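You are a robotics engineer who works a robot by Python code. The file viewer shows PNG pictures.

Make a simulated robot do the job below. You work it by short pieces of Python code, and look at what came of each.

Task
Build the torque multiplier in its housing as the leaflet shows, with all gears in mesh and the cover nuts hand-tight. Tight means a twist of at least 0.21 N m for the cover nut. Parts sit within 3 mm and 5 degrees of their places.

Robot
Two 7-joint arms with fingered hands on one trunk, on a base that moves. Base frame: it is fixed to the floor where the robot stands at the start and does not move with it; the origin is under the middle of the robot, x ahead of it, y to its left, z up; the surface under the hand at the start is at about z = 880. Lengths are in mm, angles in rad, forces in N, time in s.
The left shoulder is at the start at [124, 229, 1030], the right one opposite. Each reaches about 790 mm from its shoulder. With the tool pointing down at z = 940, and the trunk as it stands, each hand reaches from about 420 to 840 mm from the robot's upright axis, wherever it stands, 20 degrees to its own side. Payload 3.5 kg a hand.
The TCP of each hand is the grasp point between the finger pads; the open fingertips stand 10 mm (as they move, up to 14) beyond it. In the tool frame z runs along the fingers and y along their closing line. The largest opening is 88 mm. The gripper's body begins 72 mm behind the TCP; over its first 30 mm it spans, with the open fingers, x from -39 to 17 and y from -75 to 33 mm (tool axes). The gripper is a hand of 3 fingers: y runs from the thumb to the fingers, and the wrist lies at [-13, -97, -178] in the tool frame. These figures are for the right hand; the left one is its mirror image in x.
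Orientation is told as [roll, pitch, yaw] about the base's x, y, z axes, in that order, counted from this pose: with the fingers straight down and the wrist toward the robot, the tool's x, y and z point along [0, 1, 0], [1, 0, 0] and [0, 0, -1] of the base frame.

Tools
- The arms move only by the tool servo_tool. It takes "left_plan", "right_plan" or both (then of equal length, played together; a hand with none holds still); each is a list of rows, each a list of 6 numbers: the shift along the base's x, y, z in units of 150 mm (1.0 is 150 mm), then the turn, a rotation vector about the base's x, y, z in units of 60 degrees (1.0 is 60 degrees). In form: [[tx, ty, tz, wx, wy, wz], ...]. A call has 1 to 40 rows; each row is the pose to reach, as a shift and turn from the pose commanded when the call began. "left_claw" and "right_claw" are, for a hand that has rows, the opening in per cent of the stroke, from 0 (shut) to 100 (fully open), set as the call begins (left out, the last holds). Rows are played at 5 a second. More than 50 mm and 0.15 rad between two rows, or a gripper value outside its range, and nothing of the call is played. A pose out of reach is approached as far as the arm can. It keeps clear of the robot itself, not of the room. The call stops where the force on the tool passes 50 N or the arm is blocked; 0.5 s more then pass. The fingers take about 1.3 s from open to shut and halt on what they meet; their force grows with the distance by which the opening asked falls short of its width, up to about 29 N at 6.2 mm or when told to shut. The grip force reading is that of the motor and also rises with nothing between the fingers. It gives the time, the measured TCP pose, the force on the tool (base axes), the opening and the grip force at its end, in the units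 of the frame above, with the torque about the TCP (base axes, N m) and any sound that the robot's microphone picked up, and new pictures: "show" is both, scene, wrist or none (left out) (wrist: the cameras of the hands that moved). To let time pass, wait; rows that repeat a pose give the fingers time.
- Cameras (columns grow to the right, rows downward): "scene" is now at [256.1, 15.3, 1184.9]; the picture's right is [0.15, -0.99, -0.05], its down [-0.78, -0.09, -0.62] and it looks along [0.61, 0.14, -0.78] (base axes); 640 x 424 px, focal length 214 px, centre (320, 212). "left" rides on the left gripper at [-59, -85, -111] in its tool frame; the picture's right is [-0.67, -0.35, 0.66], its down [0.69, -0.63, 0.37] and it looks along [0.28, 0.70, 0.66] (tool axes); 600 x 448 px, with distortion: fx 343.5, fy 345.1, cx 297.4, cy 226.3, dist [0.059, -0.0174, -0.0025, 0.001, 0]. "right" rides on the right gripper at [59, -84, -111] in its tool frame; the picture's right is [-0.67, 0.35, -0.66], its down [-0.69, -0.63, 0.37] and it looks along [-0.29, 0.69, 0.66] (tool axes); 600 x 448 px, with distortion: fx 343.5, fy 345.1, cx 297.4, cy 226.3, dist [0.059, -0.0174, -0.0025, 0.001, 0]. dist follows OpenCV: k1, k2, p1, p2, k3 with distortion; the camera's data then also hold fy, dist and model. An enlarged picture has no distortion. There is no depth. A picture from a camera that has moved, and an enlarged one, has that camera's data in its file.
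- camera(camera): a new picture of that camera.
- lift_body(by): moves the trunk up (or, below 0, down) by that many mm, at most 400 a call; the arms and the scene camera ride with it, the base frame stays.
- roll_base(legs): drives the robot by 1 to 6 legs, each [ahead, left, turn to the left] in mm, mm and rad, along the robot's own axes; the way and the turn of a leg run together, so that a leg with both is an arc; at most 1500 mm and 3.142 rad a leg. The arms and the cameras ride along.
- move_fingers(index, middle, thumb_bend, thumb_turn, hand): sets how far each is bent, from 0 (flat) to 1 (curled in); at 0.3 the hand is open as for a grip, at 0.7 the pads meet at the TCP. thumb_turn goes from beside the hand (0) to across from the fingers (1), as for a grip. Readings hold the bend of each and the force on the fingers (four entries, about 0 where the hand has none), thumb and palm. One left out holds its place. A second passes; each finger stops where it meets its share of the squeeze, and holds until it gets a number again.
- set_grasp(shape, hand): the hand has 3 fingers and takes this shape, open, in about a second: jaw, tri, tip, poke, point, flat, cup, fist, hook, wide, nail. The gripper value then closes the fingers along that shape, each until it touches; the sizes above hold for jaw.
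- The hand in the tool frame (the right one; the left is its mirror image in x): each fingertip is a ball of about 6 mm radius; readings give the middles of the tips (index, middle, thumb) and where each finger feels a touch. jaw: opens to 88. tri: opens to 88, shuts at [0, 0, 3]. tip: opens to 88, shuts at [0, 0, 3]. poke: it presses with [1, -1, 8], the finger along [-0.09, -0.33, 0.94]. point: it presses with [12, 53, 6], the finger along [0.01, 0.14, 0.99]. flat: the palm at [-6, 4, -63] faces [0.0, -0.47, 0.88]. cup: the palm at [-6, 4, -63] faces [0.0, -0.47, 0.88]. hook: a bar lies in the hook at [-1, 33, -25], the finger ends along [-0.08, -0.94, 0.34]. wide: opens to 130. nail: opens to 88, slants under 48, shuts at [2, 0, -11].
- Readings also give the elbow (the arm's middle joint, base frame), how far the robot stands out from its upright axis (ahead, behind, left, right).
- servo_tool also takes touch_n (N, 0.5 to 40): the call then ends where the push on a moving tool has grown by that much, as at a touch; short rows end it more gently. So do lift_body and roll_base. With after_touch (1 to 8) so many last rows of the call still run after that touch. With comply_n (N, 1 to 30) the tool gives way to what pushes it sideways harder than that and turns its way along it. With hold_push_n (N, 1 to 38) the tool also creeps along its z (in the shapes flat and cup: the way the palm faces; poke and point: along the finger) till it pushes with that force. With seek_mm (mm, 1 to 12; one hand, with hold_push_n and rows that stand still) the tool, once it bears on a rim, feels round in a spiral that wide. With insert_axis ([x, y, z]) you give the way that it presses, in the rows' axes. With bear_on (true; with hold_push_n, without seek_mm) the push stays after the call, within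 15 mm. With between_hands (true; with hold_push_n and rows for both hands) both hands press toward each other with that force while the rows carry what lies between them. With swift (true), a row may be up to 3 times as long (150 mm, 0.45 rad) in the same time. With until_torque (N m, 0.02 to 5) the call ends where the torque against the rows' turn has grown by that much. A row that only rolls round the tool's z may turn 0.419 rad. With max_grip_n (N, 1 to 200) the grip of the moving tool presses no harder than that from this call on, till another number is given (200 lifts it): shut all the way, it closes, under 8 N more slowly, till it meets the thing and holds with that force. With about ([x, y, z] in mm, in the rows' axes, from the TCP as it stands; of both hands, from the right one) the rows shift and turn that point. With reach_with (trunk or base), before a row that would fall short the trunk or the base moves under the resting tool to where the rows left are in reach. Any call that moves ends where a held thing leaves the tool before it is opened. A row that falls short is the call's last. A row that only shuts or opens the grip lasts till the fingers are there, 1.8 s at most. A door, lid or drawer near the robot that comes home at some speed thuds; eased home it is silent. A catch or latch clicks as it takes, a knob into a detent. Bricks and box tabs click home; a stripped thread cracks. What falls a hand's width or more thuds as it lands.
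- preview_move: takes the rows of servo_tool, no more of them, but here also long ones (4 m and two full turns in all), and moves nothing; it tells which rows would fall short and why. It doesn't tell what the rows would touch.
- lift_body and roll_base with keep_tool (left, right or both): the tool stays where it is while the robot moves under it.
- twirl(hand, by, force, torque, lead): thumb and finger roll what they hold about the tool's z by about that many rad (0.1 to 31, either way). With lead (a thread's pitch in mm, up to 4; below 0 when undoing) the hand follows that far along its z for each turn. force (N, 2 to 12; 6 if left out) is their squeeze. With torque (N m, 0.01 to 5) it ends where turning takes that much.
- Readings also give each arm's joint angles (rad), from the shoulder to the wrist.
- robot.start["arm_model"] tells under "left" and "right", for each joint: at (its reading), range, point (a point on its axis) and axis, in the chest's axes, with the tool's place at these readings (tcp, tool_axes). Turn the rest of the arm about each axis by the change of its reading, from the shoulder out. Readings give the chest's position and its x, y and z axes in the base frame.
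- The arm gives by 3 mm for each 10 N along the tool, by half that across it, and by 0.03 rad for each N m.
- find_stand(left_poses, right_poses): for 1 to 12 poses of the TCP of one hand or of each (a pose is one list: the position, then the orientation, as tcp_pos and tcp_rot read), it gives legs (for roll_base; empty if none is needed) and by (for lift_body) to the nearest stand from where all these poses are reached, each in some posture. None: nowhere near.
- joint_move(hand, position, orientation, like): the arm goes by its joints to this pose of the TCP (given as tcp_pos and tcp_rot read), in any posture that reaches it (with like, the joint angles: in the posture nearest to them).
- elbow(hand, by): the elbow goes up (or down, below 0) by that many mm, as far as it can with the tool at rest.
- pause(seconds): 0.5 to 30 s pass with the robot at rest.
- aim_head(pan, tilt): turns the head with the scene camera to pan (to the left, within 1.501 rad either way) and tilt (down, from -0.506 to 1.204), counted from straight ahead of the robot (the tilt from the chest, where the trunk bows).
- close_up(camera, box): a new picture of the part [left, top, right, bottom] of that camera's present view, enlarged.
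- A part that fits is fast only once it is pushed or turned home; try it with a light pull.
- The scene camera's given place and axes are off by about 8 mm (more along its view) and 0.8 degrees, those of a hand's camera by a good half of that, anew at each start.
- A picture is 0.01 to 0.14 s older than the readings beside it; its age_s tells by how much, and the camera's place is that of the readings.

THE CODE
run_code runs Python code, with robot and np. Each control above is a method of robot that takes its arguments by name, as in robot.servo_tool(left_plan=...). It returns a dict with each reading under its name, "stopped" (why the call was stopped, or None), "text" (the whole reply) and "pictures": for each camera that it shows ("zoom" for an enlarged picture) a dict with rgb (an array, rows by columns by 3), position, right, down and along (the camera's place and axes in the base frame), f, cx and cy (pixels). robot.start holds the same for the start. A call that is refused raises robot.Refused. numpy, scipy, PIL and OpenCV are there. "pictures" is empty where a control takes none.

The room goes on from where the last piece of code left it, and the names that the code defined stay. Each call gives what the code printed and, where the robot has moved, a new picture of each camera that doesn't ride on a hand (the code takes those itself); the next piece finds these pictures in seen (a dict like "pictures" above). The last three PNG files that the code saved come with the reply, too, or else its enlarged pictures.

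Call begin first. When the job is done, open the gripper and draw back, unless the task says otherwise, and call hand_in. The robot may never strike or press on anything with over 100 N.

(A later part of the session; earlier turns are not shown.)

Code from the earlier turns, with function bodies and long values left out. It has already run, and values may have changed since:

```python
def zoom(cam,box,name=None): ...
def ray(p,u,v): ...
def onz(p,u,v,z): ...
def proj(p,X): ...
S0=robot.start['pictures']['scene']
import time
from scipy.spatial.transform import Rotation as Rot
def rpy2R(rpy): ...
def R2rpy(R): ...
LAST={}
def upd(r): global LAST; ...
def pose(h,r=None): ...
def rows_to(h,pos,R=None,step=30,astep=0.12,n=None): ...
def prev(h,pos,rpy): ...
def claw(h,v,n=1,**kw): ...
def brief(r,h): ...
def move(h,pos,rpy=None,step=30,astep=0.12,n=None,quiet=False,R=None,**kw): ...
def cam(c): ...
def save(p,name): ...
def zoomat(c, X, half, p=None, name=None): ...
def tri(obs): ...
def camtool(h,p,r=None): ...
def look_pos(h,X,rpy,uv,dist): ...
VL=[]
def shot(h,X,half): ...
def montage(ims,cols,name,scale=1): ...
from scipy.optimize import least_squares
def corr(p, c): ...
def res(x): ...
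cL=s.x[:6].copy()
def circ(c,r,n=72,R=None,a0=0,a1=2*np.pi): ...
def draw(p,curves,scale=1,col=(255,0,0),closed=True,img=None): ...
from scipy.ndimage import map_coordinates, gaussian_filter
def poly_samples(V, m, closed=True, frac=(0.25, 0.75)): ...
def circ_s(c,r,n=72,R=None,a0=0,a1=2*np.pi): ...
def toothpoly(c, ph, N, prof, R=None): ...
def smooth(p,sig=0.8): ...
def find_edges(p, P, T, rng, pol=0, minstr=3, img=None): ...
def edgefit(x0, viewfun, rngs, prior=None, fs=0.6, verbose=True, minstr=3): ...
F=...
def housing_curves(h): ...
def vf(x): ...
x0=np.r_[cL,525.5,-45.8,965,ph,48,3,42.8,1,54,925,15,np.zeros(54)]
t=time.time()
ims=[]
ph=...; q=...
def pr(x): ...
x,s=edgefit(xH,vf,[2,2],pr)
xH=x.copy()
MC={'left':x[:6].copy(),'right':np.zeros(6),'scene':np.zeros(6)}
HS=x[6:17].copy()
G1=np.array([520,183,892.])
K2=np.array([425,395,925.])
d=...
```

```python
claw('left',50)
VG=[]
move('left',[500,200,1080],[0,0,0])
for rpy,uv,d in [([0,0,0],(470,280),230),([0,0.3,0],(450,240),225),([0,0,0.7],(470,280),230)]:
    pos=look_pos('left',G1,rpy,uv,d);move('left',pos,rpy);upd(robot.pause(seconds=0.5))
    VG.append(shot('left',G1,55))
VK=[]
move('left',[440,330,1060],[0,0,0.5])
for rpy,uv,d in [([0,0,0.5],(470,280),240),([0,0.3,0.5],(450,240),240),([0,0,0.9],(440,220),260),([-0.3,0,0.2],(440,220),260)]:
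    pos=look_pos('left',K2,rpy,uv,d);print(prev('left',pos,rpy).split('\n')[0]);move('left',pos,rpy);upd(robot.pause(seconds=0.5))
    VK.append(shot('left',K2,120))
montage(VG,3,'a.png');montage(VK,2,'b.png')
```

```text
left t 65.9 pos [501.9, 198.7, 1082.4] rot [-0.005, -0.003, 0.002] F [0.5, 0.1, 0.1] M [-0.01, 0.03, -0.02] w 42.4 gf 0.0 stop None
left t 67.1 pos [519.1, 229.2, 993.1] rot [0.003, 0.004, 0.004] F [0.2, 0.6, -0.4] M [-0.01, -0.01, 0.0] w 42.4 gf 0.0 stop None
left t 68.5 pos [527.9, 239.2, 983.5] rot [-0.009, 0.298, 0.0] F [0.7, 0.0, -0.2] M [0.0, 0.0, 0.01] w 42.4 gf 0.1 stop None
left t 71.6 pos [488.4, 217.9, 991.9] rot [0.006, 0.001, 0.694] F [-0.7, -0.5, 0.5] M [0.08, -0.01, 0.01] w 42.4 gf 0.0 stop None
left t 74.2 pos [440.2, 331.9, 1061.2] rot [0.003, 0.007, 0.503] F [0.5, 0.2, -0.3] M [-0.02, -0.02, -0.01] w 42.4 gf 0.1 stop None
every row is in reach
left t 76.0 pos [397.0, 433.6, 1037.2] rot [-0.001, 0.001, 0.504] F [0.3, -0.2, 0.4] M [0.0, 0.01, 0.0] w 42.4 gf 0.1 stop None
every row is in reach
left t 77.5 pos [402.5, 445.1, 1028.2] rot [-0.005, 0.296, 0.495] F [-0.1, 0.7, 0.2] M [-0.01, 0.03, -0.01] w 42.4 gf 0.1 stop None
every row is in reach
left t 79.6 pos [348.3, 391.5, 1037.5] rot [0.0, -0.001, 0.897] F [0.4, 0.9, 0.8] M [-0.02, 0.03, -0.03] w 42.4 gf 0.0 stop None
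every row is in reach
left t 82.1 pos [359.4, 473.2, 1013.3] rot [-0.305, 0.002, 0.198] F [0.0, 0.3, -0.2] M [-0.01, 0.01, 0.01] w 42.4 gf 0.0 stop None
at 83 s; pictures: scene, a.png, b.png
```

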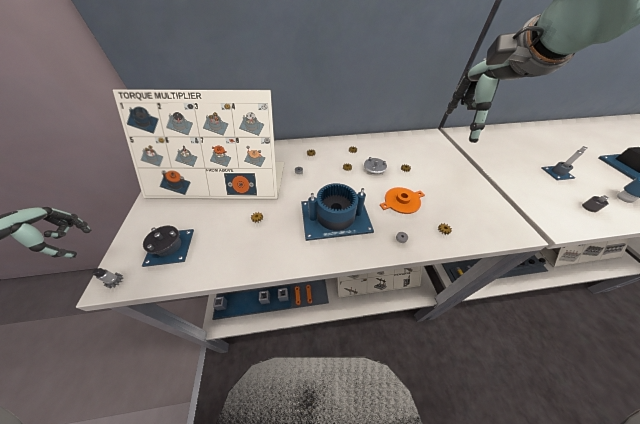

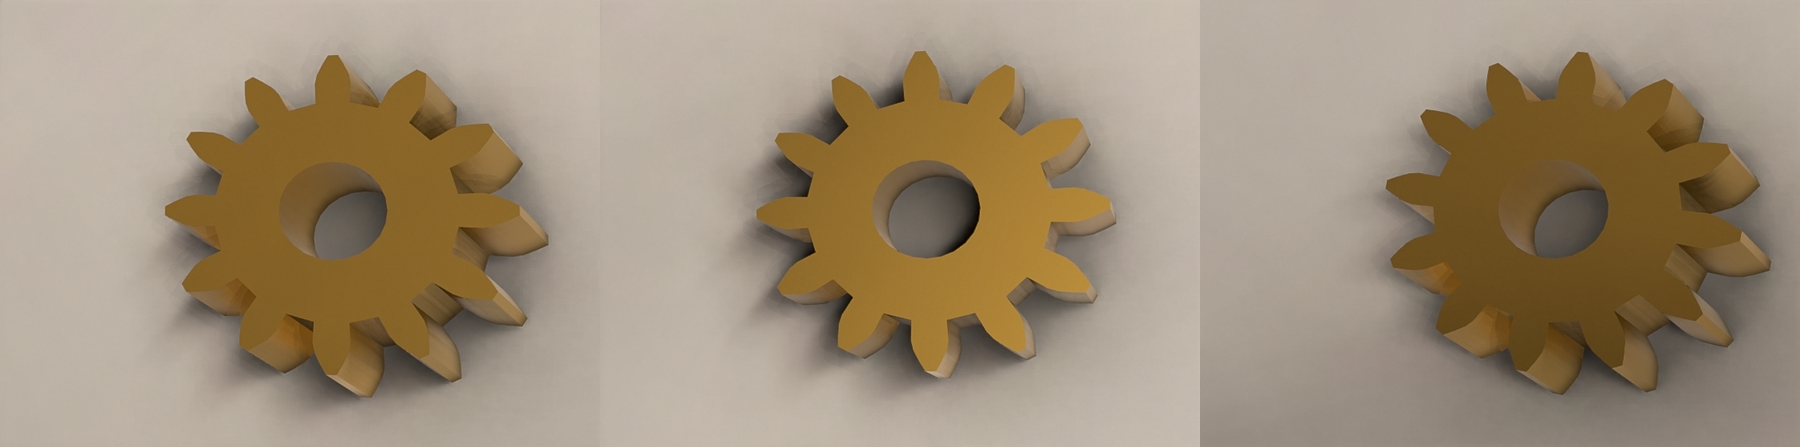

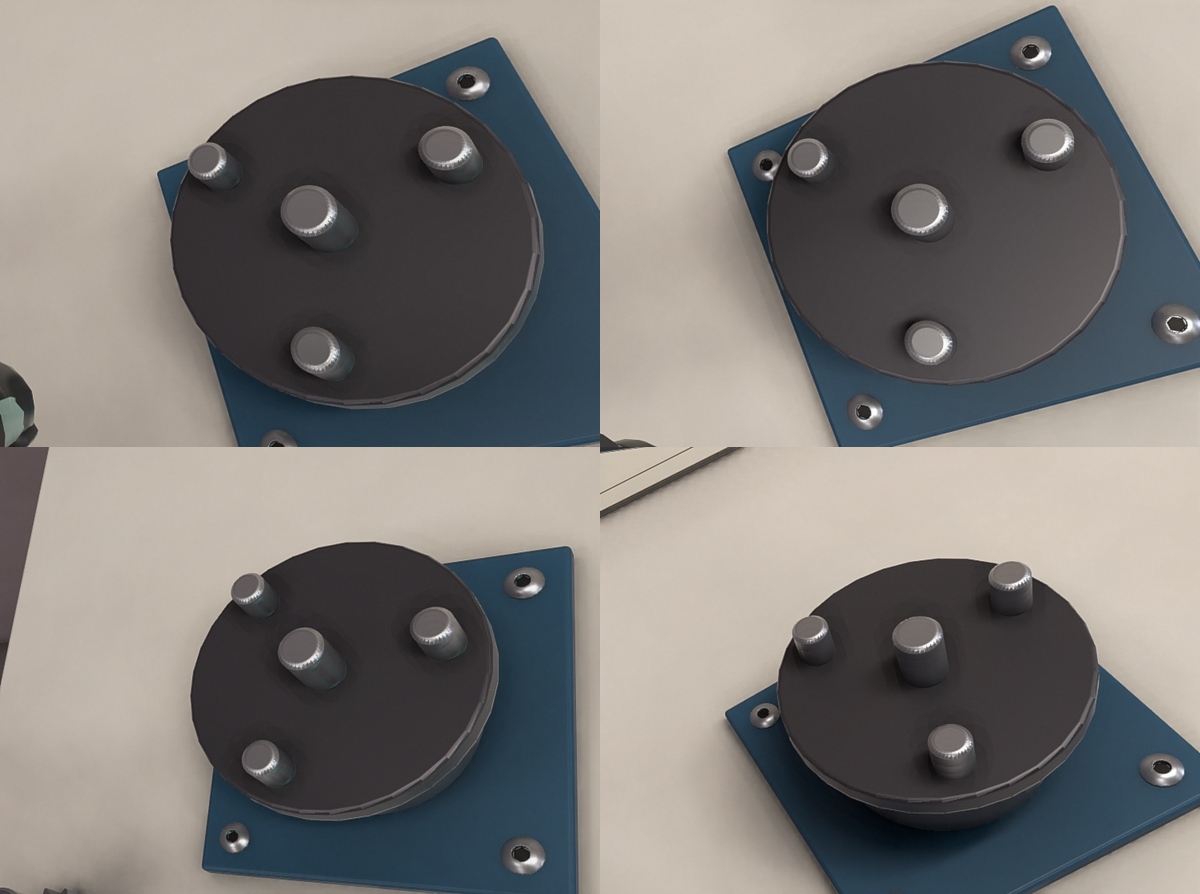

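```python
def cc(p): return corr(p,MC[p.get('hand','left')])
VGc=[cc(v) for v in VG];VKc=[cc(v) for v in VK]
for v in VGc+VKc: smooth(v)
g,e=tri([(VGc[0],333,211),(VGc[1],326,209),(VGc[2],353,208)]);print(g,e)
tipp=onz(VGc[1],321,51,g[2])-g;print(np.linalg.norm(tipp),np.degrees(np.arctan2(tipp[1],tipp[0])))
RAD=[11.875,13.5,14.5,15.5,16.5,17.5]
def vf(x):
    out=[]
    prof=list(zip([x[4]]+RAD[1:-1]+[x[5]],x[6:12]))
    P,T=poly_samples(toothpoly(x[:3],x[3],12,prof),1)
    P2,T2=circ_s(x[:3],x[12],40)
    for i,v in enumerate(VGc):
        q=corr(v,x[13+6*i:19+6*i])
        out+=[(q,P,T,0),(q,P2,T2,0)]
    return out
def pr(x):
    d=x[13:].reshape(-1,6)
    return np.r_[(d[:,:3]/0.7).ravel(),(d[:,3:]/0.001).ravel(),(x[4]-11.875)/0.01]
x,s=edgefit(np.r_[g,np.arctan2(tipp[1],tipp[0]),11.875,17.5,1.6,1.7,1.7,1.4,1,0.5,5.3,np.zeros(18)],vf,[10,6,4,3,2],pr)
print(x[:13],np.degrees(x[3]));print(x[13:].reshape(-1,6))
GPROF=list(zip([x[4]]+RAD[1:-1]+[x[5]],x[6:12]))
ims=[]
for i,v in enumerate(VGc):
    q=corr(v,x[13+6*i:19+6*i])
    ims.append(draw(q,[toothpoly(x[:3],x[3],12,GPROF),circ(x[:3],x[12]),circ(x[:3]-[0,0,12],x[12]),toothpoly(x[:3]-[0,0,12],x[3],12,GPROF)]))
montage(ims,3,'a.png')
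xG1=x[:4].copy()
for n,o in dict(c=[(307,209),(319,209),(301,201),(318,187)],p1=[(206,160),(207,157),(247,138),(209,181)],p2=[(445,147),(448,141),(432,178),(410,127)],p3=[(314,347),(328,343),(260,311),(351,293)]).items():
    print(n,tri([(VKc[i],*o[i]) for i in range(4)]))
```

```text
[522.16 183.88 888.09] [0.55, 0.32, 0.44]
17.11653582943672 -40.955543754783506
code15:19: RuntimeWarning: invalid value encountered in arcsin
  half=[(r,-np.arcsin(w/r)) for r,w in prof]+[(r,np.arcsin(w/r)) for r,w in prof[::-1]]
n 273 median px 0.12 inl 0.95
[521.59 183.68 890.48  -0.72  11.88  17.25   3.01   0.43   3.34  -1.76   0.96   0.45   5.29] -41.0026401055749
[[ 0.38  0.21 -0.03  0.    0.    0.  ]
 [ 0.21 -0.31 -0.43 -0.    0.   -0.  ]
 [-0.38 -0.3   0.6   0.   -0.   -0.  ]]
c (array([424.2 , 394.68, 938.88]), [0.72, 0.99, 0.47, 0.15])
p1 (array([444.53, 417.15, 934.16]), [0.96, 0.92, 0.09, 0.19])
p2 (array([433.31, 365.94, 934.29]), [0.64, 0.99, 0.48, 0.34])
p3 (array([394.57, 400.82, 934.37]), [0.52, 0.76, 0.54, 0.26])
at 83 s; pictures: a.png
```

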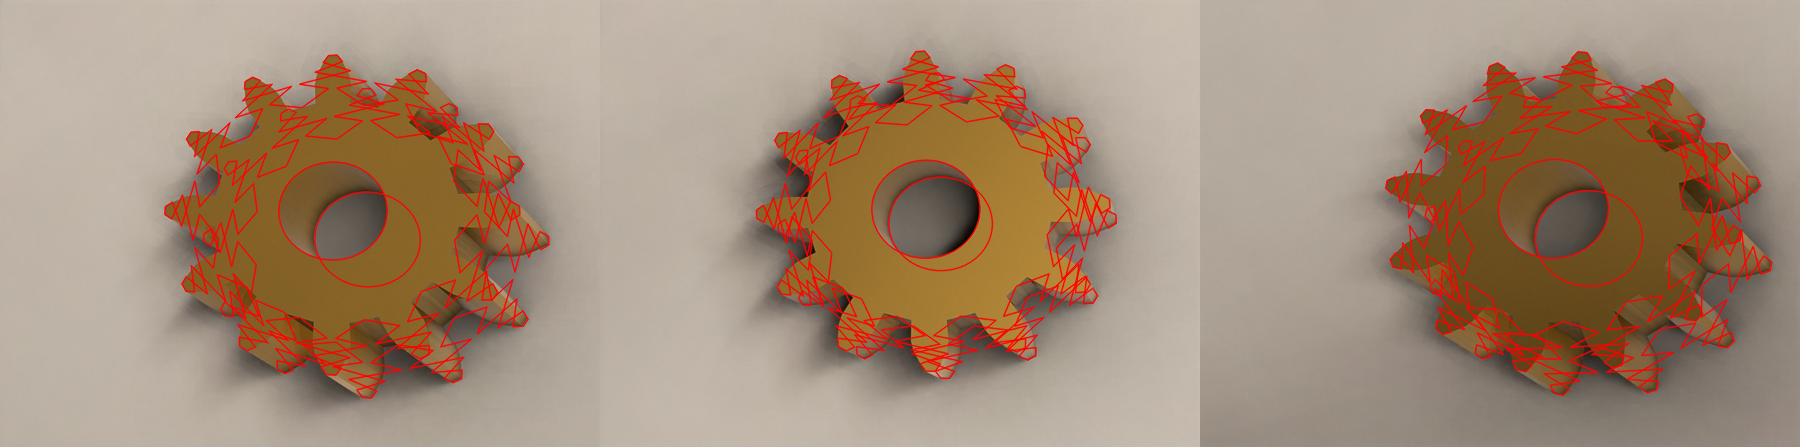

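```python
def vf(x):
    out=[]
    prof=list(zip([x[4]]+RAD[1:-1]+[x[5]],x[6:12]))
    P,T=poly_samples(toothpoly(x[:3],x[3],12,prof),2,frac=(0.2,0.8))
    P2,T2=circ_s(x[:3],x[12],40)
    for i,v in enumerate(VGc):
        q=corr(v,x[13+6*i:19+6*i])
        out+=[(q,P,T,0),(q,P2,T2,0)]
    return out
x0=x.copy();x0[6:12]=[1.6,1.7,1.7,1.4,1,0.45]
x,s=edgefit(x0,vf,[4,3,2,2],pr)
print(x[:13],np.degrees(x[3]));print(x[13:].reshape(-1,6))
GPROF=list(zip([x[4]]+RAD[1:-1]+[x[5]],x[6:12]));xG1=x[:4].copy()
ims=[]
for i,v in enumerate(VGc):
    q=corr(v,x[13+6*i:19+6*i])
    ims.append(draw(q,[toothpoly(x[:3],x[3],12,GPROF),circ(x[:3],x[12])]))
montage(ims,3,'a.png')
# carrier overlay
def carrier_curves(c,ph,Rd=40,hp=11,hc=16,rp=5,rc=6,R=None,th=6):
    R=np.eye(3) if R is None else R
    c=np.array(c,float)
    cs=[circ(c,Rd,R=R),circ(c-th*R[:,2],Rd,R=R),circ(c,rc,R=R),circ(c+hc*R[:,2],rc-1,R=R)]
    for k in range(3):
        a=ph+k*2*np.pi/3;o=c+R@[30*np.cos(a),30*np.sin(a),0]
        cs+=[circ(o,rp,R=R),circ(o+hp*R[:,2],rp-1,R=R)]
    return cs
phK=np.arctan2(417.15-394.68,444.53-424.2);print(np.degrees(phK))
montage([draw(v,carrier_curves([424.2,394.6,923],phK),1.5) for v in VKc],2,'b.png')
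```

```text
n 941 median px 0.10 inl 0.99
[521.22 183.53 892.02  -0.72  11.88  17.12   1.69   1.78   1.73   1.37   0.85   0.48   5.25] -40.99859640393308
[[ 0.42  0.1   0.02  0.   -0.    0.  ]
 [ 0.39 -0.31 -0.49 -0.   -0.   -0.  ]
 [-0.59 -0.31  0.65  0.   -0.   -0.  ]]
47.86240522611173
at 83 s; pictures: a.png, b.png
```

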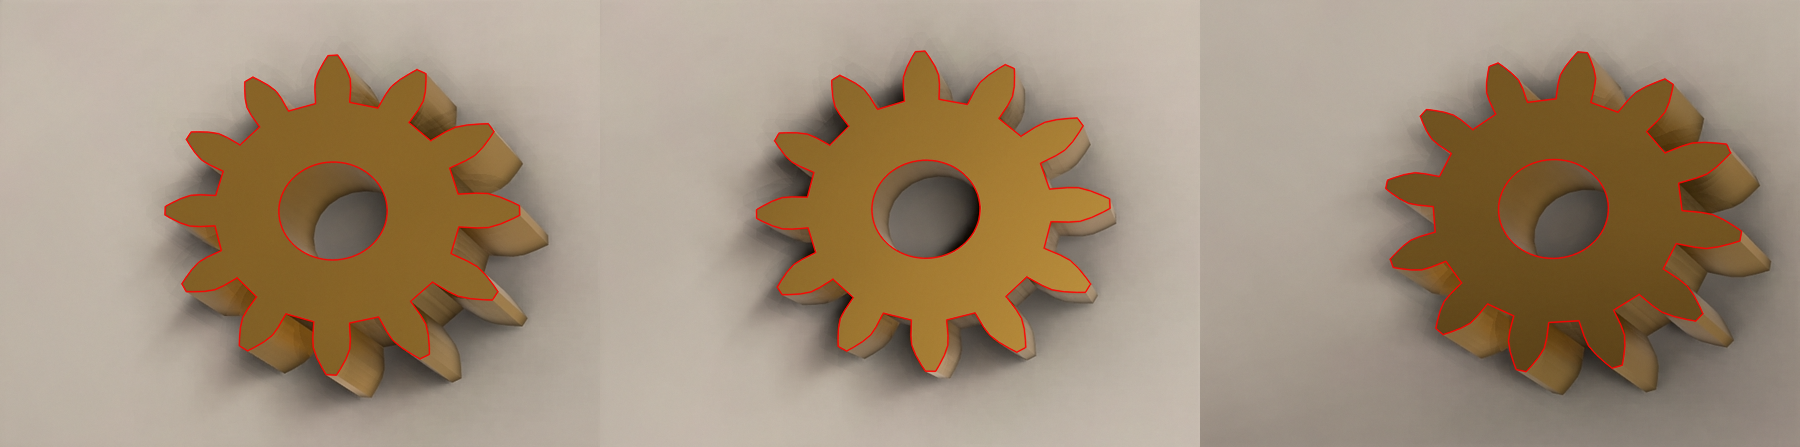

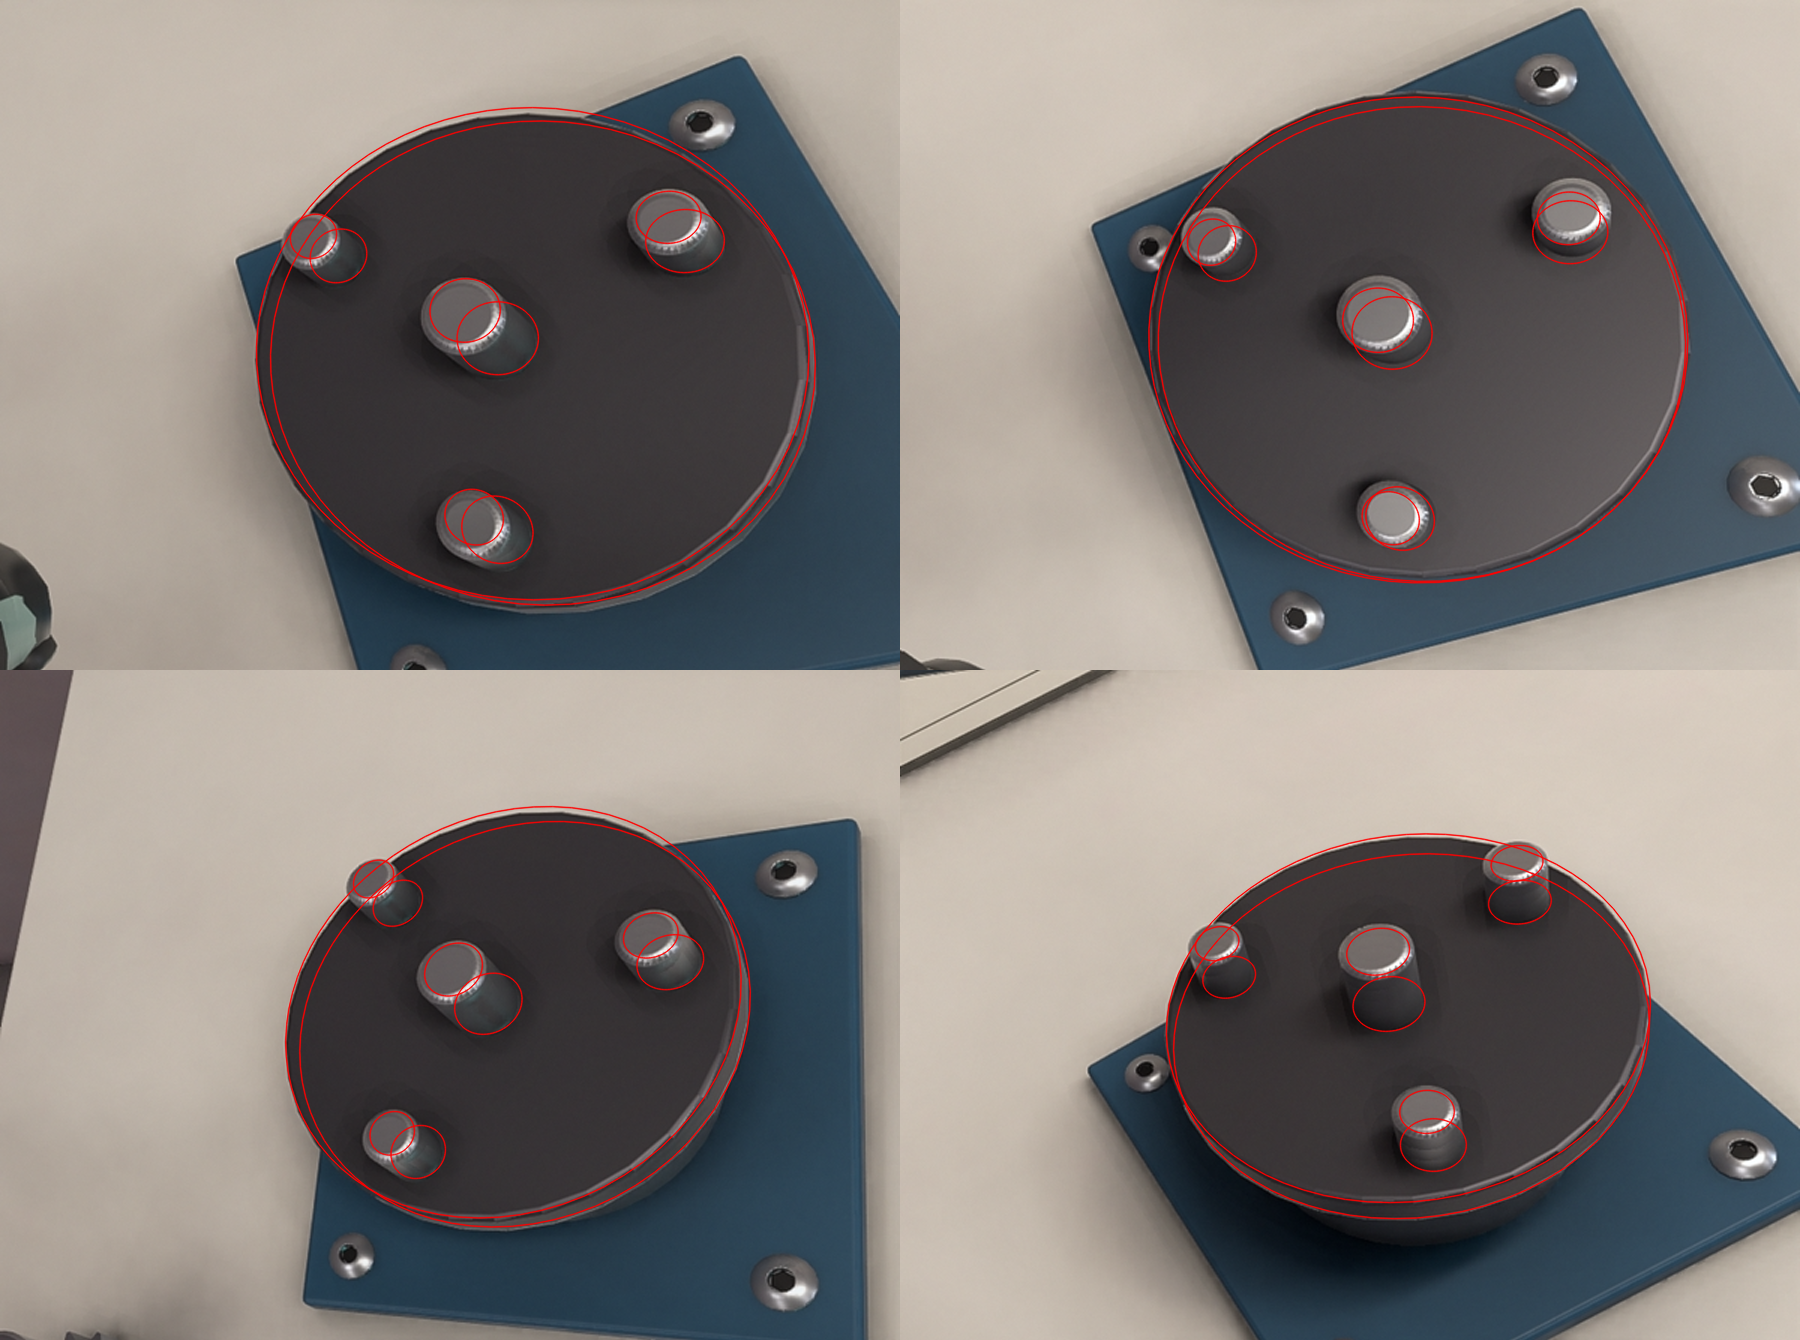

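```python
move('left',[430,380,1100],[0,0,0.2])
print(prev('left',[480,60,1250],[0,0,0]).split('\n')[0])
move('left',[480,60,1250],[0,0,0])
claw('left',36,3)
upd(robot.aim_head(pan=0.15,tilt=0.2))
FV=[]
def fview():
    r=upd(robot.pause(seconds=0.5));print(r['left_fingertips'],r['left_gripper_width'])
    t,R=pose('left')
    z=zoomat('scene',t+[0,0,25],54);z['tcp']=(t,R);FV.append(z)
fview()
print(prev('left',[480,20,1250],[0,0,-1.55]).split('\n')[0])
move('left',[480,20,1250],[0,0,-1.55])
fview()
ims=[]
for z,ax in zip(FV,[0,1]):
    t,R=z['tcp'];cs=[]
    for a in range(-50,51,10):
        e=np.eye(3)[ax]
        cs.append(np.array([t+R@(a*e+[0,0,10]),t+R@(a*e+[0,0,-60])]))
    for b in range(-60,11,10):
        cs.append(np.array([t+R@(-50*e+[0,0,b]),t+R@(50*e+[0,0,b])]))
    ims.append(draw(z,cs,1.5,closed=False))
montage(ims,2,'a.png')
```

```text
left t 84.5 pos [432.0, 380.6, 1100.2] rot [-0.001, 0.0, 0.203] F [-0.6, 0.4, 0.9] M [0.02, 0.01, 0.04] w 42.4 gf 0.1 stop None
every row is in reach
left t 87.4 pos [478.9, 56.7, 1249.0] rot [0.009, -0.006, -0.006] F [0.7, -0.3, 0.1] M [-0.02, 0.0, 0.01] w 42.4 gf 0.1 stop None
[[0.4, 21.8, 2.3], [7.1, -3.3, -39.0], [0.3, -23.6, 1.5]] 32.2
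every row is in reach
left t 94.3 pos [479.1, 20.7, 1248.4] rot [-0.003, 0.001, -1.551] F [-0.4, 0.6, -0.1] M [-0.02, 0.0, 0.03] w 32.3 gf 0.0 stop None
[[0.4, 21.8, 2.3], [7.1, -3.3, -39.0], [0.3, -23.6, 1.5]] 32.3
at 95 s; pictures: scene, a.png
```

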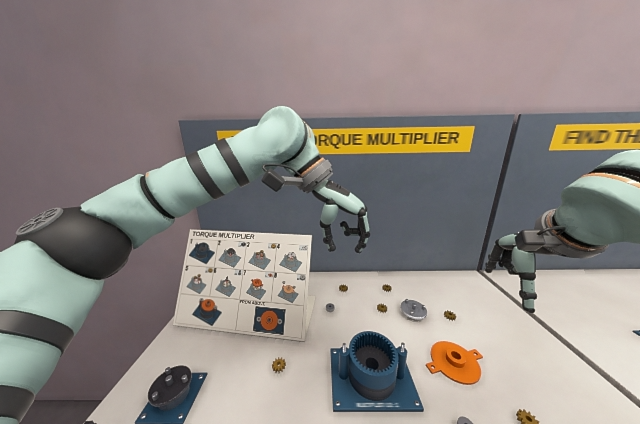

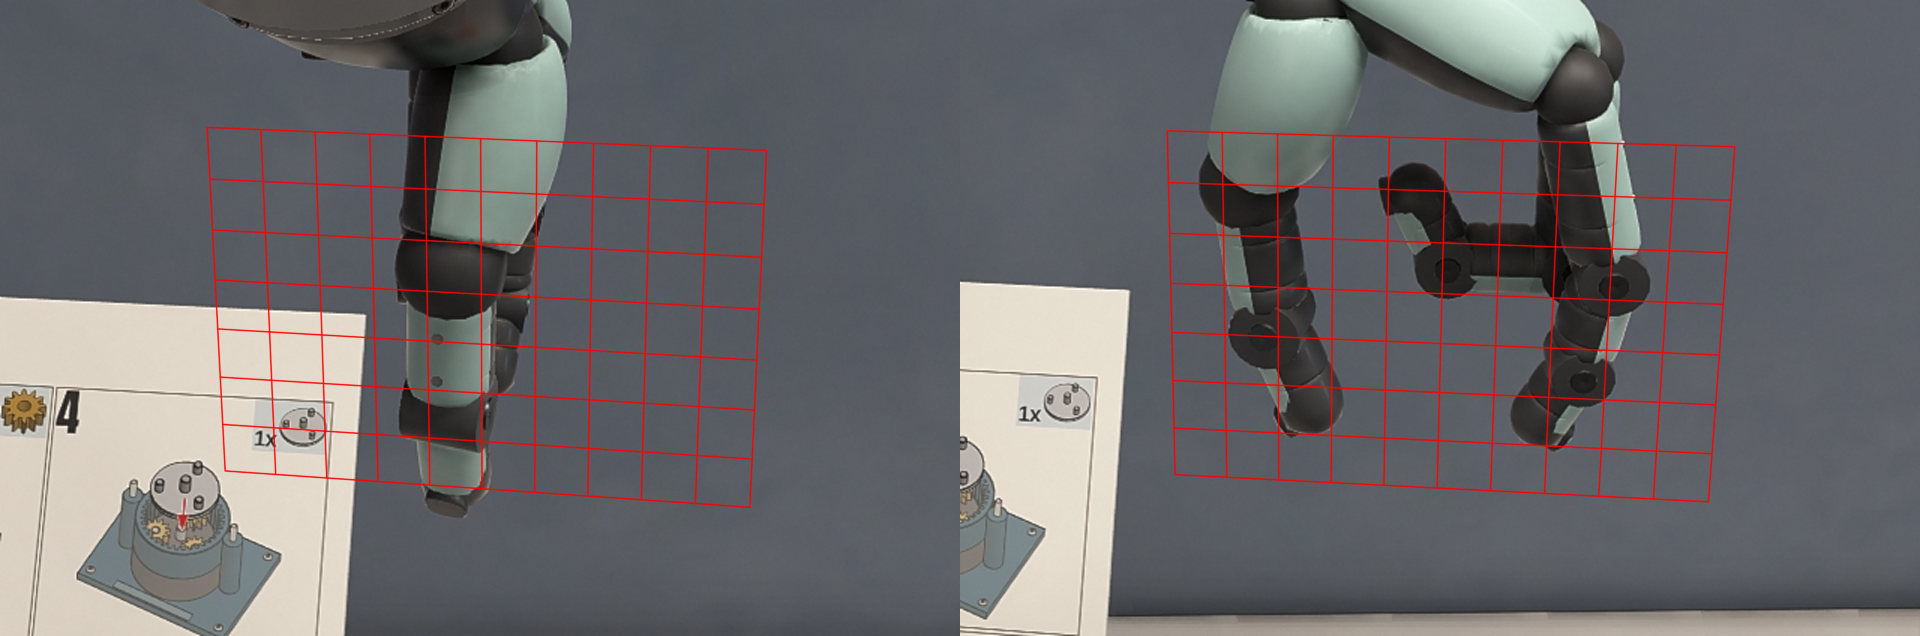

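```python
HC=HS[:2].copy()
move('left',[480,80,1150],[0,0,-0.4])
for th in [-30,-60,-90,-120,-150,-180,-200]:
    t=np.radians(th);pos=np.r_[HC+20*np.array([np.cos(t),np.sin(t)]),952]
    print('L',th,prev('left',pos,[-0.55,0,t+np.pi/2]).split('\n')[0])
for th in [30,60,90,120,150,180]:
    t=np.radians(th);pos=np.r_[HC+20*np.array([np.cos(t),np.sin(t)]),952]
    print('R',th,prev('right',pos,[0.55,0,t-np.pi/2]).split('\n')[0])
```

```text
left t 97.2 pos [481.6, 80.5, 1151.8] rot [-0.007, -0.003, -0.395] F [-0.7, -0.3, 1.1] M [0.0, 0.0, 0.04] w 32.3 gf 0.1 stop None
L -30 every row is in reach
L -60 every row is in reach
L -90 every row is in reach
L -120 every row is in reach
L -150 every row is in reach
L -180 every row is in reach
L -200 left hand would fall short: row 11 (row 11: the arm is stretched; short by 18.0 mm and 0.122 rad; the last pose is in reach with the trunk moved by -50.0 mm; with reach_with the robot looks for a place from which the rows are in reach)
R 30 every row is in reach
R 60 every row is in reach
R 90 every row is in reach
R 120 every row is in reach
R 150 right hand would fall short: row 5, 6, 7, 8 (row 5: joint 7 at its end (1 is at the shoulder); short by 10.0 mm and 0.035 rad; another posture of the arm reaches the last pose; with reach_with the robot looks for a place from which the rows are in reach)
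R 180 right hand would fall short: row 4, 5, 6, 7, 8, 9, 10, 11 (row 4: joint 7 at its end (1 is at the shoulder); short by 12.0 mm and 0.07 rad; another posture of the arm reaches the last pose; with reach_with the robot looks for a place from which the rows are in reach)
at 97 s; pictures: scene
```

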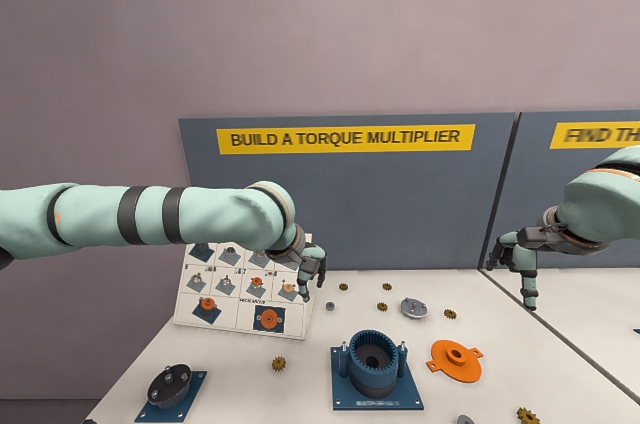

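```python
move('left',[440,340,1080],[0,0,0.3])
claw('right',50)
upd(robot.aim_head(pan=0.1,tilt=0.7))
viewsR=[([0,0,0],(140,230),270),([0,0,0.7],(140,230),270),([0,0.35,0.9],(150,200),250),([-0.2,0.4,0.3],(150,220),250),([0,0.3,-0.5],(150,220),270),([0,0,-0.5],(130,280),270),([0.3,0,0],(130,300),270),([0,-0.25,0.4],(130,300),280)]
C0=np.r_[HC,960]
VR=[]
for rpy,uv,d in viewsR:
    pos=look_pos('right',C0,rpy,uv,d);t=prev('right',pos,rpy).split('\n')[0]
    if not t.startswith('every'): print(rpy,t);continue
    move('right',pos,rpy);upd(robot.pause(seconds=0.5))
    VR.append(shot('right',C0,130))
for v in VR: smooth(v)
def ringdraw(q,sc=1):
    cx,cy,zt,ph,rr,wr,rt,wt,Ro,zf,rb=HS
    return draw(q,[toothpoly([cx,cy,zt],ph,36,[(rr,wr),(rt,wt)]),circ([cx,cy,zf],rb)],sc)
montage([ringdraw(v) for v in VR],3,'a.png')
```

```text
left t 100.2 pos [436.6, 338.3, 1079.8] rot [0.008, 0.003, 0.293] F [0.2, -0.3, 0.6] M [0.0, 0.01, -0.01] w 32.3 gf 0.0 stop None
right t 105.9 pos [481.5, -108.4, 1084.5] rot [0.001, 0.002, 0.0] F [0.5, -1.1, -0.4] M [0.0, -0.02, 0.02] w 43.8 gf 0.1 stop None
right t 108.7 pos [532.1, -124.1, 1082.8] rot [0.0, -0.003, 0.699] F [-0.3, 0.1, -0.8] M [0.01, 0.02, -0.01] w 43.8 gf 0.1 stop None
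[0, 0.35, 0.9] right hand would fall short: row 1, 2, 3 (row 1: joint 7 at its end (1 is at the shoulder); short by 15.0 mm and 0.122 rad; another posture of the arm reaches the last pose; with reach_with the robot looks for a place from which the rows are in reach)
right t 110.7 pos [541.3, -83.3, 1080.2] rot [-0.203, 0.402, 0.302] F [-0.1, 0.0, 0.0] M [0.04, 0.01, -0.04] w 43.8 gf 0.1 stop None
right t 113.2 pos [481.8, -93.6, 1091.8] rot [-0.002, 0.297, -0.505] F [0.7, 0.3, 0.5] M [0.04, 0.03, -0.03] w 43.8 gf 0.0 stop None
right t 114.9 pos [488.6, -75.6, 1093.1] rot [-0.002, 0.004, -0.503] F [0.4, 1.1, 0.0] M [-0.02, -0.01, -0.02] w 43.8 gf 0.1 stop None
right t 116.9 pos [517.9, -120.4, 1085.2] rot [0.305, -0.007, 0.006] F [0.8, 0.2, 0.5] M [0.01, -0.03, 0.0] w 43.8 gf 0.0 stop None
right t 118.9 pos [495.8, -94.6, 1099.6] rot [-0.004, -0.246, 0.399] F [0.5, 0.0, -0.1] M [-0.03, 0.01, 0.0] w 43.8 gf 0.0 stop None
at 119 s; pictures: scene, a.png
```

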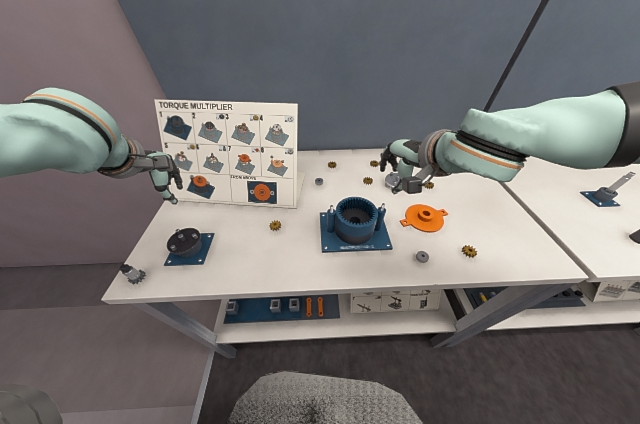

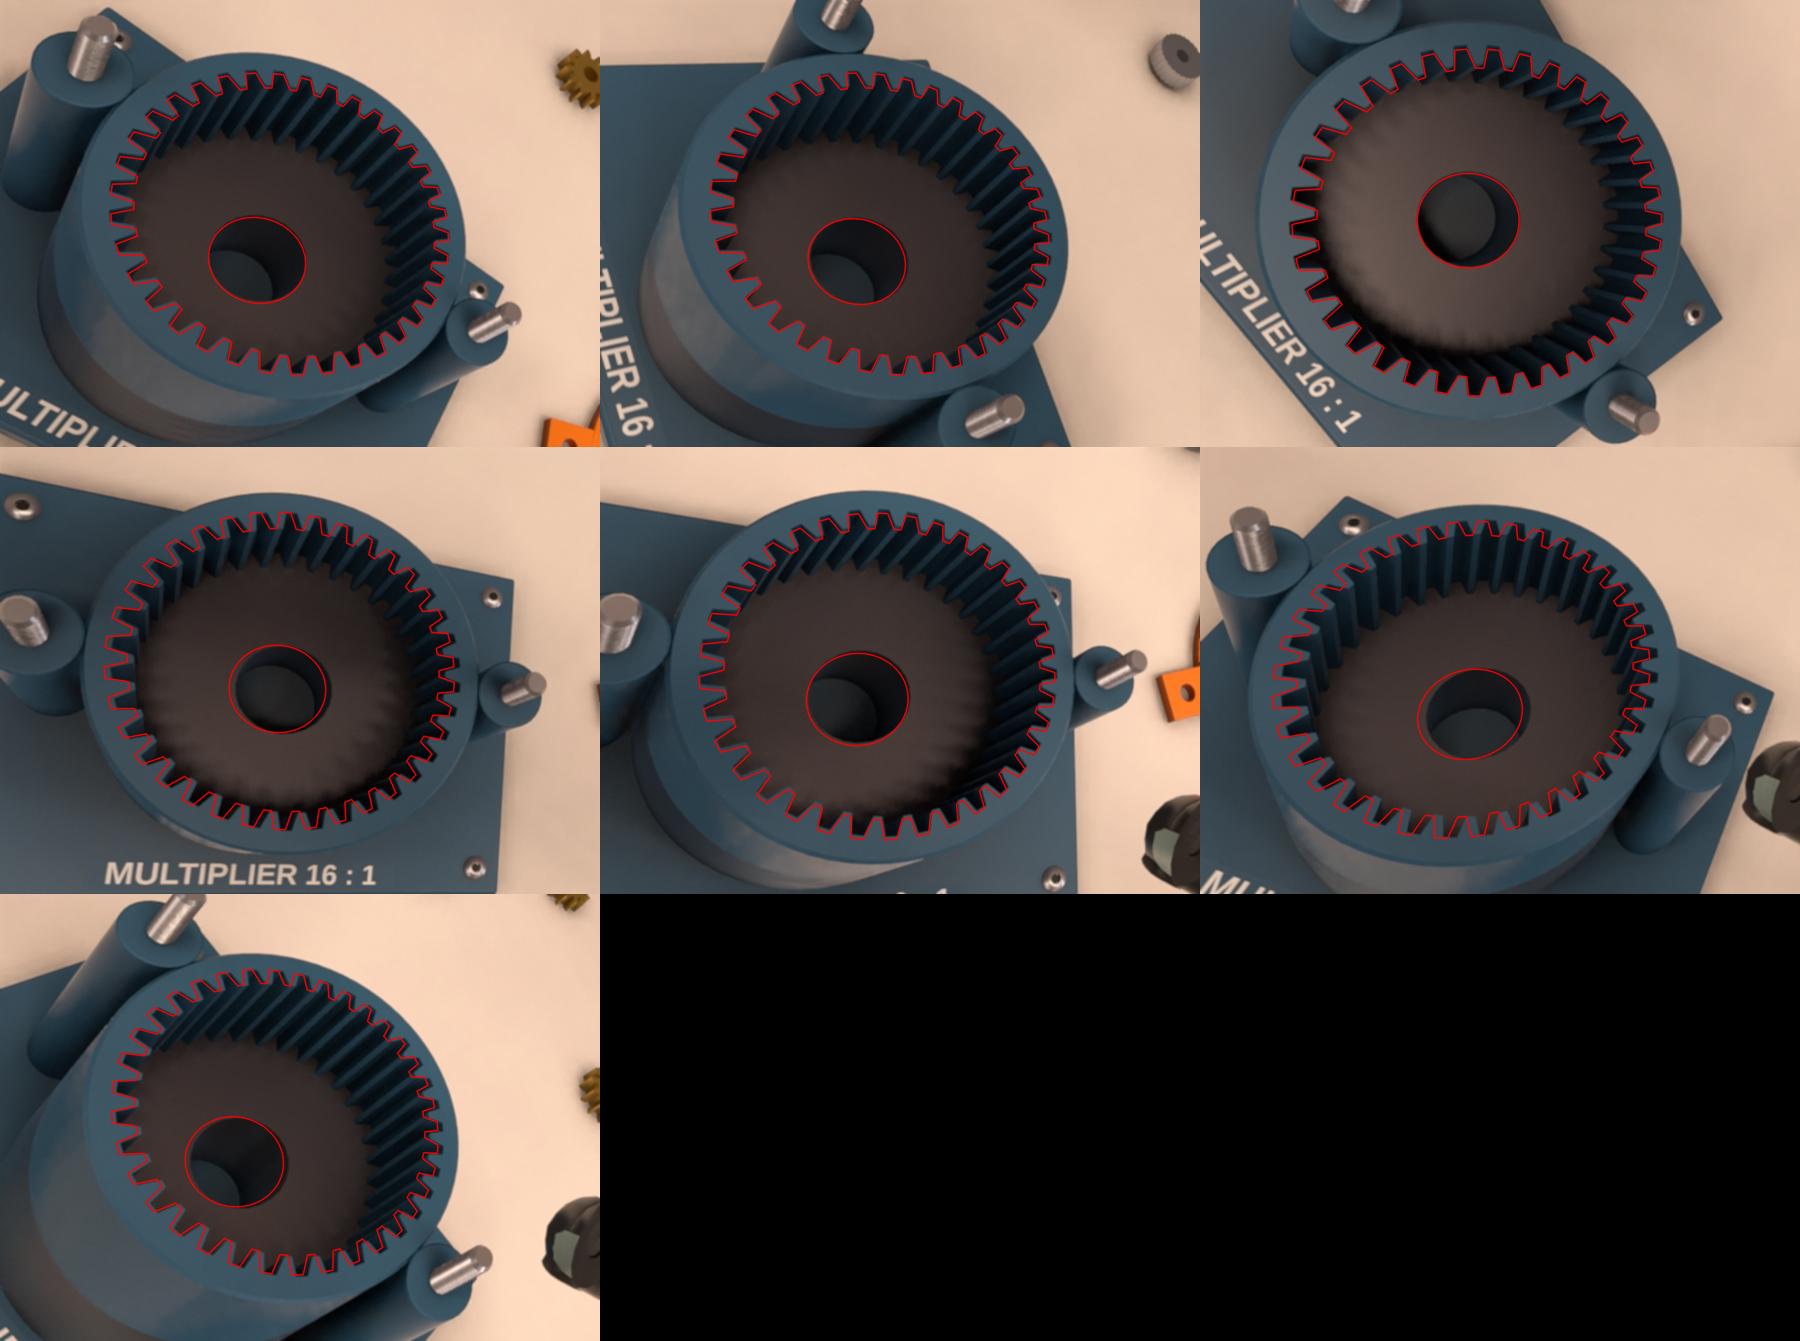

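```python
(RP,RT),(BP,BT)=housing_curves(HS)
def shiftcam(p,d):
    # d: shift in base axes (3) and turn in base axes about the camera (3)
    q=dict(p);q['position']=p['position']+d[:3]
    Rr=Rot.from_rotvec(d[3:6]).as_matrix()
    for k in ('right','down','along'): q[k]=Rr@p[k]
    return q
def gradimg(p):
    if 'gx' not in p:
        im=smooth(p)
        p['gx']=np.gradient(im,axis=1);p['gy']=np.gradient(im,axis=0)
    return p['gx'],p['gy']
def coarse(p,P,T,rng=12,step=1,cap=12):
    gx,gy=gradimg(p)
    uv=proj(p,P);t=proj(p,P+0.05*T)-uv;t/=np.linalg.norm(t,axis=1)[:,None]+1e-9;n=np.stack([t[:,1],-t[:,0]],1)
    H,W=gx.shape[:2];best=(-1,0,0)
    for du in np.arange(-rng,rng+.1,step):
        for dv in np.arange(-rng,rng+.1,step):
            u=np.round(uv[:,0]+du).astype(int);v=np.round(uv[:,1]+dv).astype(int)
            ok=(u>=0)&(u<W)&(v>=0)&(v<H)
            g=gx[v[ok],u[ok]]*n[ok,:1]+gy[v[ok],u[ok]]*n[ok,1:]
            sc=np.minimum(np.linalg.norm(g,axis=1),cap).sum()
            if sc>best[0]: best=(sc,du,dv)
    depth=np.mean((P-p['position'])@p['along'])
    return (best[1]*p['right']+best[2]*p['down'])*depth/p['f'],best[0]/len(P)
def ringfit(p,bore=False,mask=None,verbose=True,sig=(1.5,0.002),rng=None):
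    smooth(p);gradimg(p)
    P,T=(np.vstack([RP,BP]),np.vstack([RT,BT])) if bore else (RP,RT)
    if mask is not None:
        m=mask(P);P=P[m];T=T[m]
    depth=np.mean((P-p['position'])@p['along'])
    d,sc=coarse(p,P,T,rng=rng or int(3*p['f']/depth)+1)
    def vf(x): return [(shiftcam(p,x),P,T,0)]
    x,s=edgefit(np.r_[-d,0,0,0],vf,[4,3,2,1.5],lambda x:np.r_[x[:3]/sig[0],x[3:]/sig[1]],verbose=verbose)
    if verbose: print(' ring shift',x[:3],'turn deg',np.degrees(x[3:]))
    return shiftcam(p,x),x
D=[]
for v in VR:
    q,x=ringfit(corr(v,np.zeros(6)),bore=True,sig=(5,0.02))
    Rc=np.stack([v['right'],v['down'],v['along']],1)
    D.append(np.r_[Rc.T@x[:3],Rc.T@x[3:]])
D=np.array(D);print(np.c_[D[:,:3],np.degrees(D[:,3:])]);MC['right']=D.mean(0);print(MC)
```

```text
n 348 median px 0.12 inl 1.00
 ring shift [ 0.49 -2.16 -0.72] turn deg [0.28 0.14 0.2 ]
n 348 median px 0.13 inl 1.00
 ring shift [ 1.67 -1.03 -1.42] turn deg [0.21 0.34 0.21]
n 345 median px 0.19 inl 1.00
 ring shift [ 1.09 -2.06 -1.53] turn deg [ 0.31  0.22 -0.  ]
n 347 median px 0.19 inl 1.00
 ring shift [-0.38 -0.17 -0.91] turn deg [ 0.38 -0.06  0.07]
n 347 median px 0.19 inl 0.99
 ring shift [-1.15 -2.05 -0.66] turn deg [ 0.4  -0.05  0.14]
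n 348 median px 0.14 inl 1.00
 ring shift [-0.42 -0.21 -2.11] turn deg [0.46 0.07 0.16]
n 348 median px 0.12 inl 1.00
 ring shift [ 0.87 -1.15 -1.29] turn deg [0.35 0.2  0.33]
[[ 1.15  1.43  1.43  0.14 -0.35  0.02]
 [ 0.53  1.42  1.89  0.19 -0.4   0.09]
 [ 0.58  1.36  2.36  0.16 -0.33  0.1 ]
 [-0.38  0.55  0.74  0.14 -0.35  0.07]
 [ 1.13  1.87  1.1   0.12 -0.39  0.12]
 [-0.87  1.56  1.22  0.17 -0.41  0.21]
 [ 0.06  1.42  1.31  0.28 -0.41  0.16]]
{'left': array([-0.36,  1.05,  5.65, -0.  , -0.01,  0.  ]), 'right': array([ 0.31,  1.37,  1.44,  0.  , -0.01,  0.  ]), 'scene': array([0., 0., 0., 0., 0., 0.])}
at 119 s; pictures: none, as the robot has not moved
```

```python
def Rcam(p): return np.stack([p['right'],p['down'],p['along']],1)
MT={}
for h,V in [('left',VL+VG+VK),('right',VR)]:
    os_=[];Rs=[]
    for v in V:
        q=corr(v,MC[h]);t,R=v['tcp'];os_.append(R.T@(q['position']-t));Rs.append(R.T@Rcam(q))
    MT[h]=(np.mean(os_,0),Rot.from_matrix(np.array(Rs)).mean().as_matrix());print(h,MT[h][0],np.std(os_,0),np.degrees((Rot.from_matrix(np.array(Rs))*Rot.from_matrix(MT[h][1]).inv()).as_rotvec()).std(0))
def toolof(q,h=None):
    o,Rc=MT[h or q['hand']];R=Rcam(q)@Rc.T
    return q['position']-R@o,R
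def snap(h,X,half):
    p=cc(dict(cam(h),hand=h))
    z=zoomat(h,X,half,p);z['hand']=h
    z=cc(z);z['full']=p;smooth(z)
    return z
def rel(h,d=(0,0,0),w=(0,0,0),n=None,step=10,astep=0.08,hold=0,quiet=False,**kw):
    d=np.array(d,float);w=np.array(w,float)
    if n is None: n=int(max(1,np.ceil(np.linalg.norm(d)/step),np.ceil(np.linalg.norm(w)/astep)))
    rows=[list(np.r_[d*(i+1)/n/150,w*(i+1)/n/(np.pi/3)]) for i in range(n)]
    rows+=[rows[-1]]*hold
    r=upd(robot.servo_tool(**{h+'_plan':rows},**kw))
    if not quiet: brief(r,h)
    if 'short' in r['text']: print([l for l in r['text'].split('\n') if 'short' in l])
    return r
move('right',[500,-260,1120],[0,0,0])
upd(robot.set_grasp(shape='tri',hand='left'));claw('left',32,3)
# pins at 47.9, 167.9, -72.1 deg; thumb between two pins
move('left',[424.2,394.6,975],[0,0,np.radians(47.9)])
upd(robot.pause(seconds=0.5))
z=snap('left',[424.2,394.6,930],110)
print(toolof(z)[0],LAST['left_fingertips'])
save(draw(z,carrier_curves([424.2,394.6,923],phK),2),'a.png')
```

```text
left [ -56.    -81.39 -107.24] [0.78 0.73 0.97] [0.08 0.1  0.08]
right [  57.3   -83.74 -109.11] [1.21 0.57 0.75] [0.1  0.07 0.06]
right t 121.6 pos [498.1, -261.2, 1120.6] rot [-0.003, 0.0, 0.003] F [0.5, 0.1, 0.0] M [-0.01, 0.01, 0.06] w 43.8 gf 0.1 stop None
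left t 125.7 pos [426.0, 395.2, 974.0] rot [-0.002, 0.0, 0.843] F [-0.8, 0.3, -0.3] M [0.01, 0.0, -0.02] w 28.9 gf 0.0 stop None
[426.82 394.82 974.36] [[-7.5, 20.7, 2.6], [8.5, 20.6, 3.1], [0.3, -21.0, 2.7]]
at 126 s; pictures: scene, a.png
```

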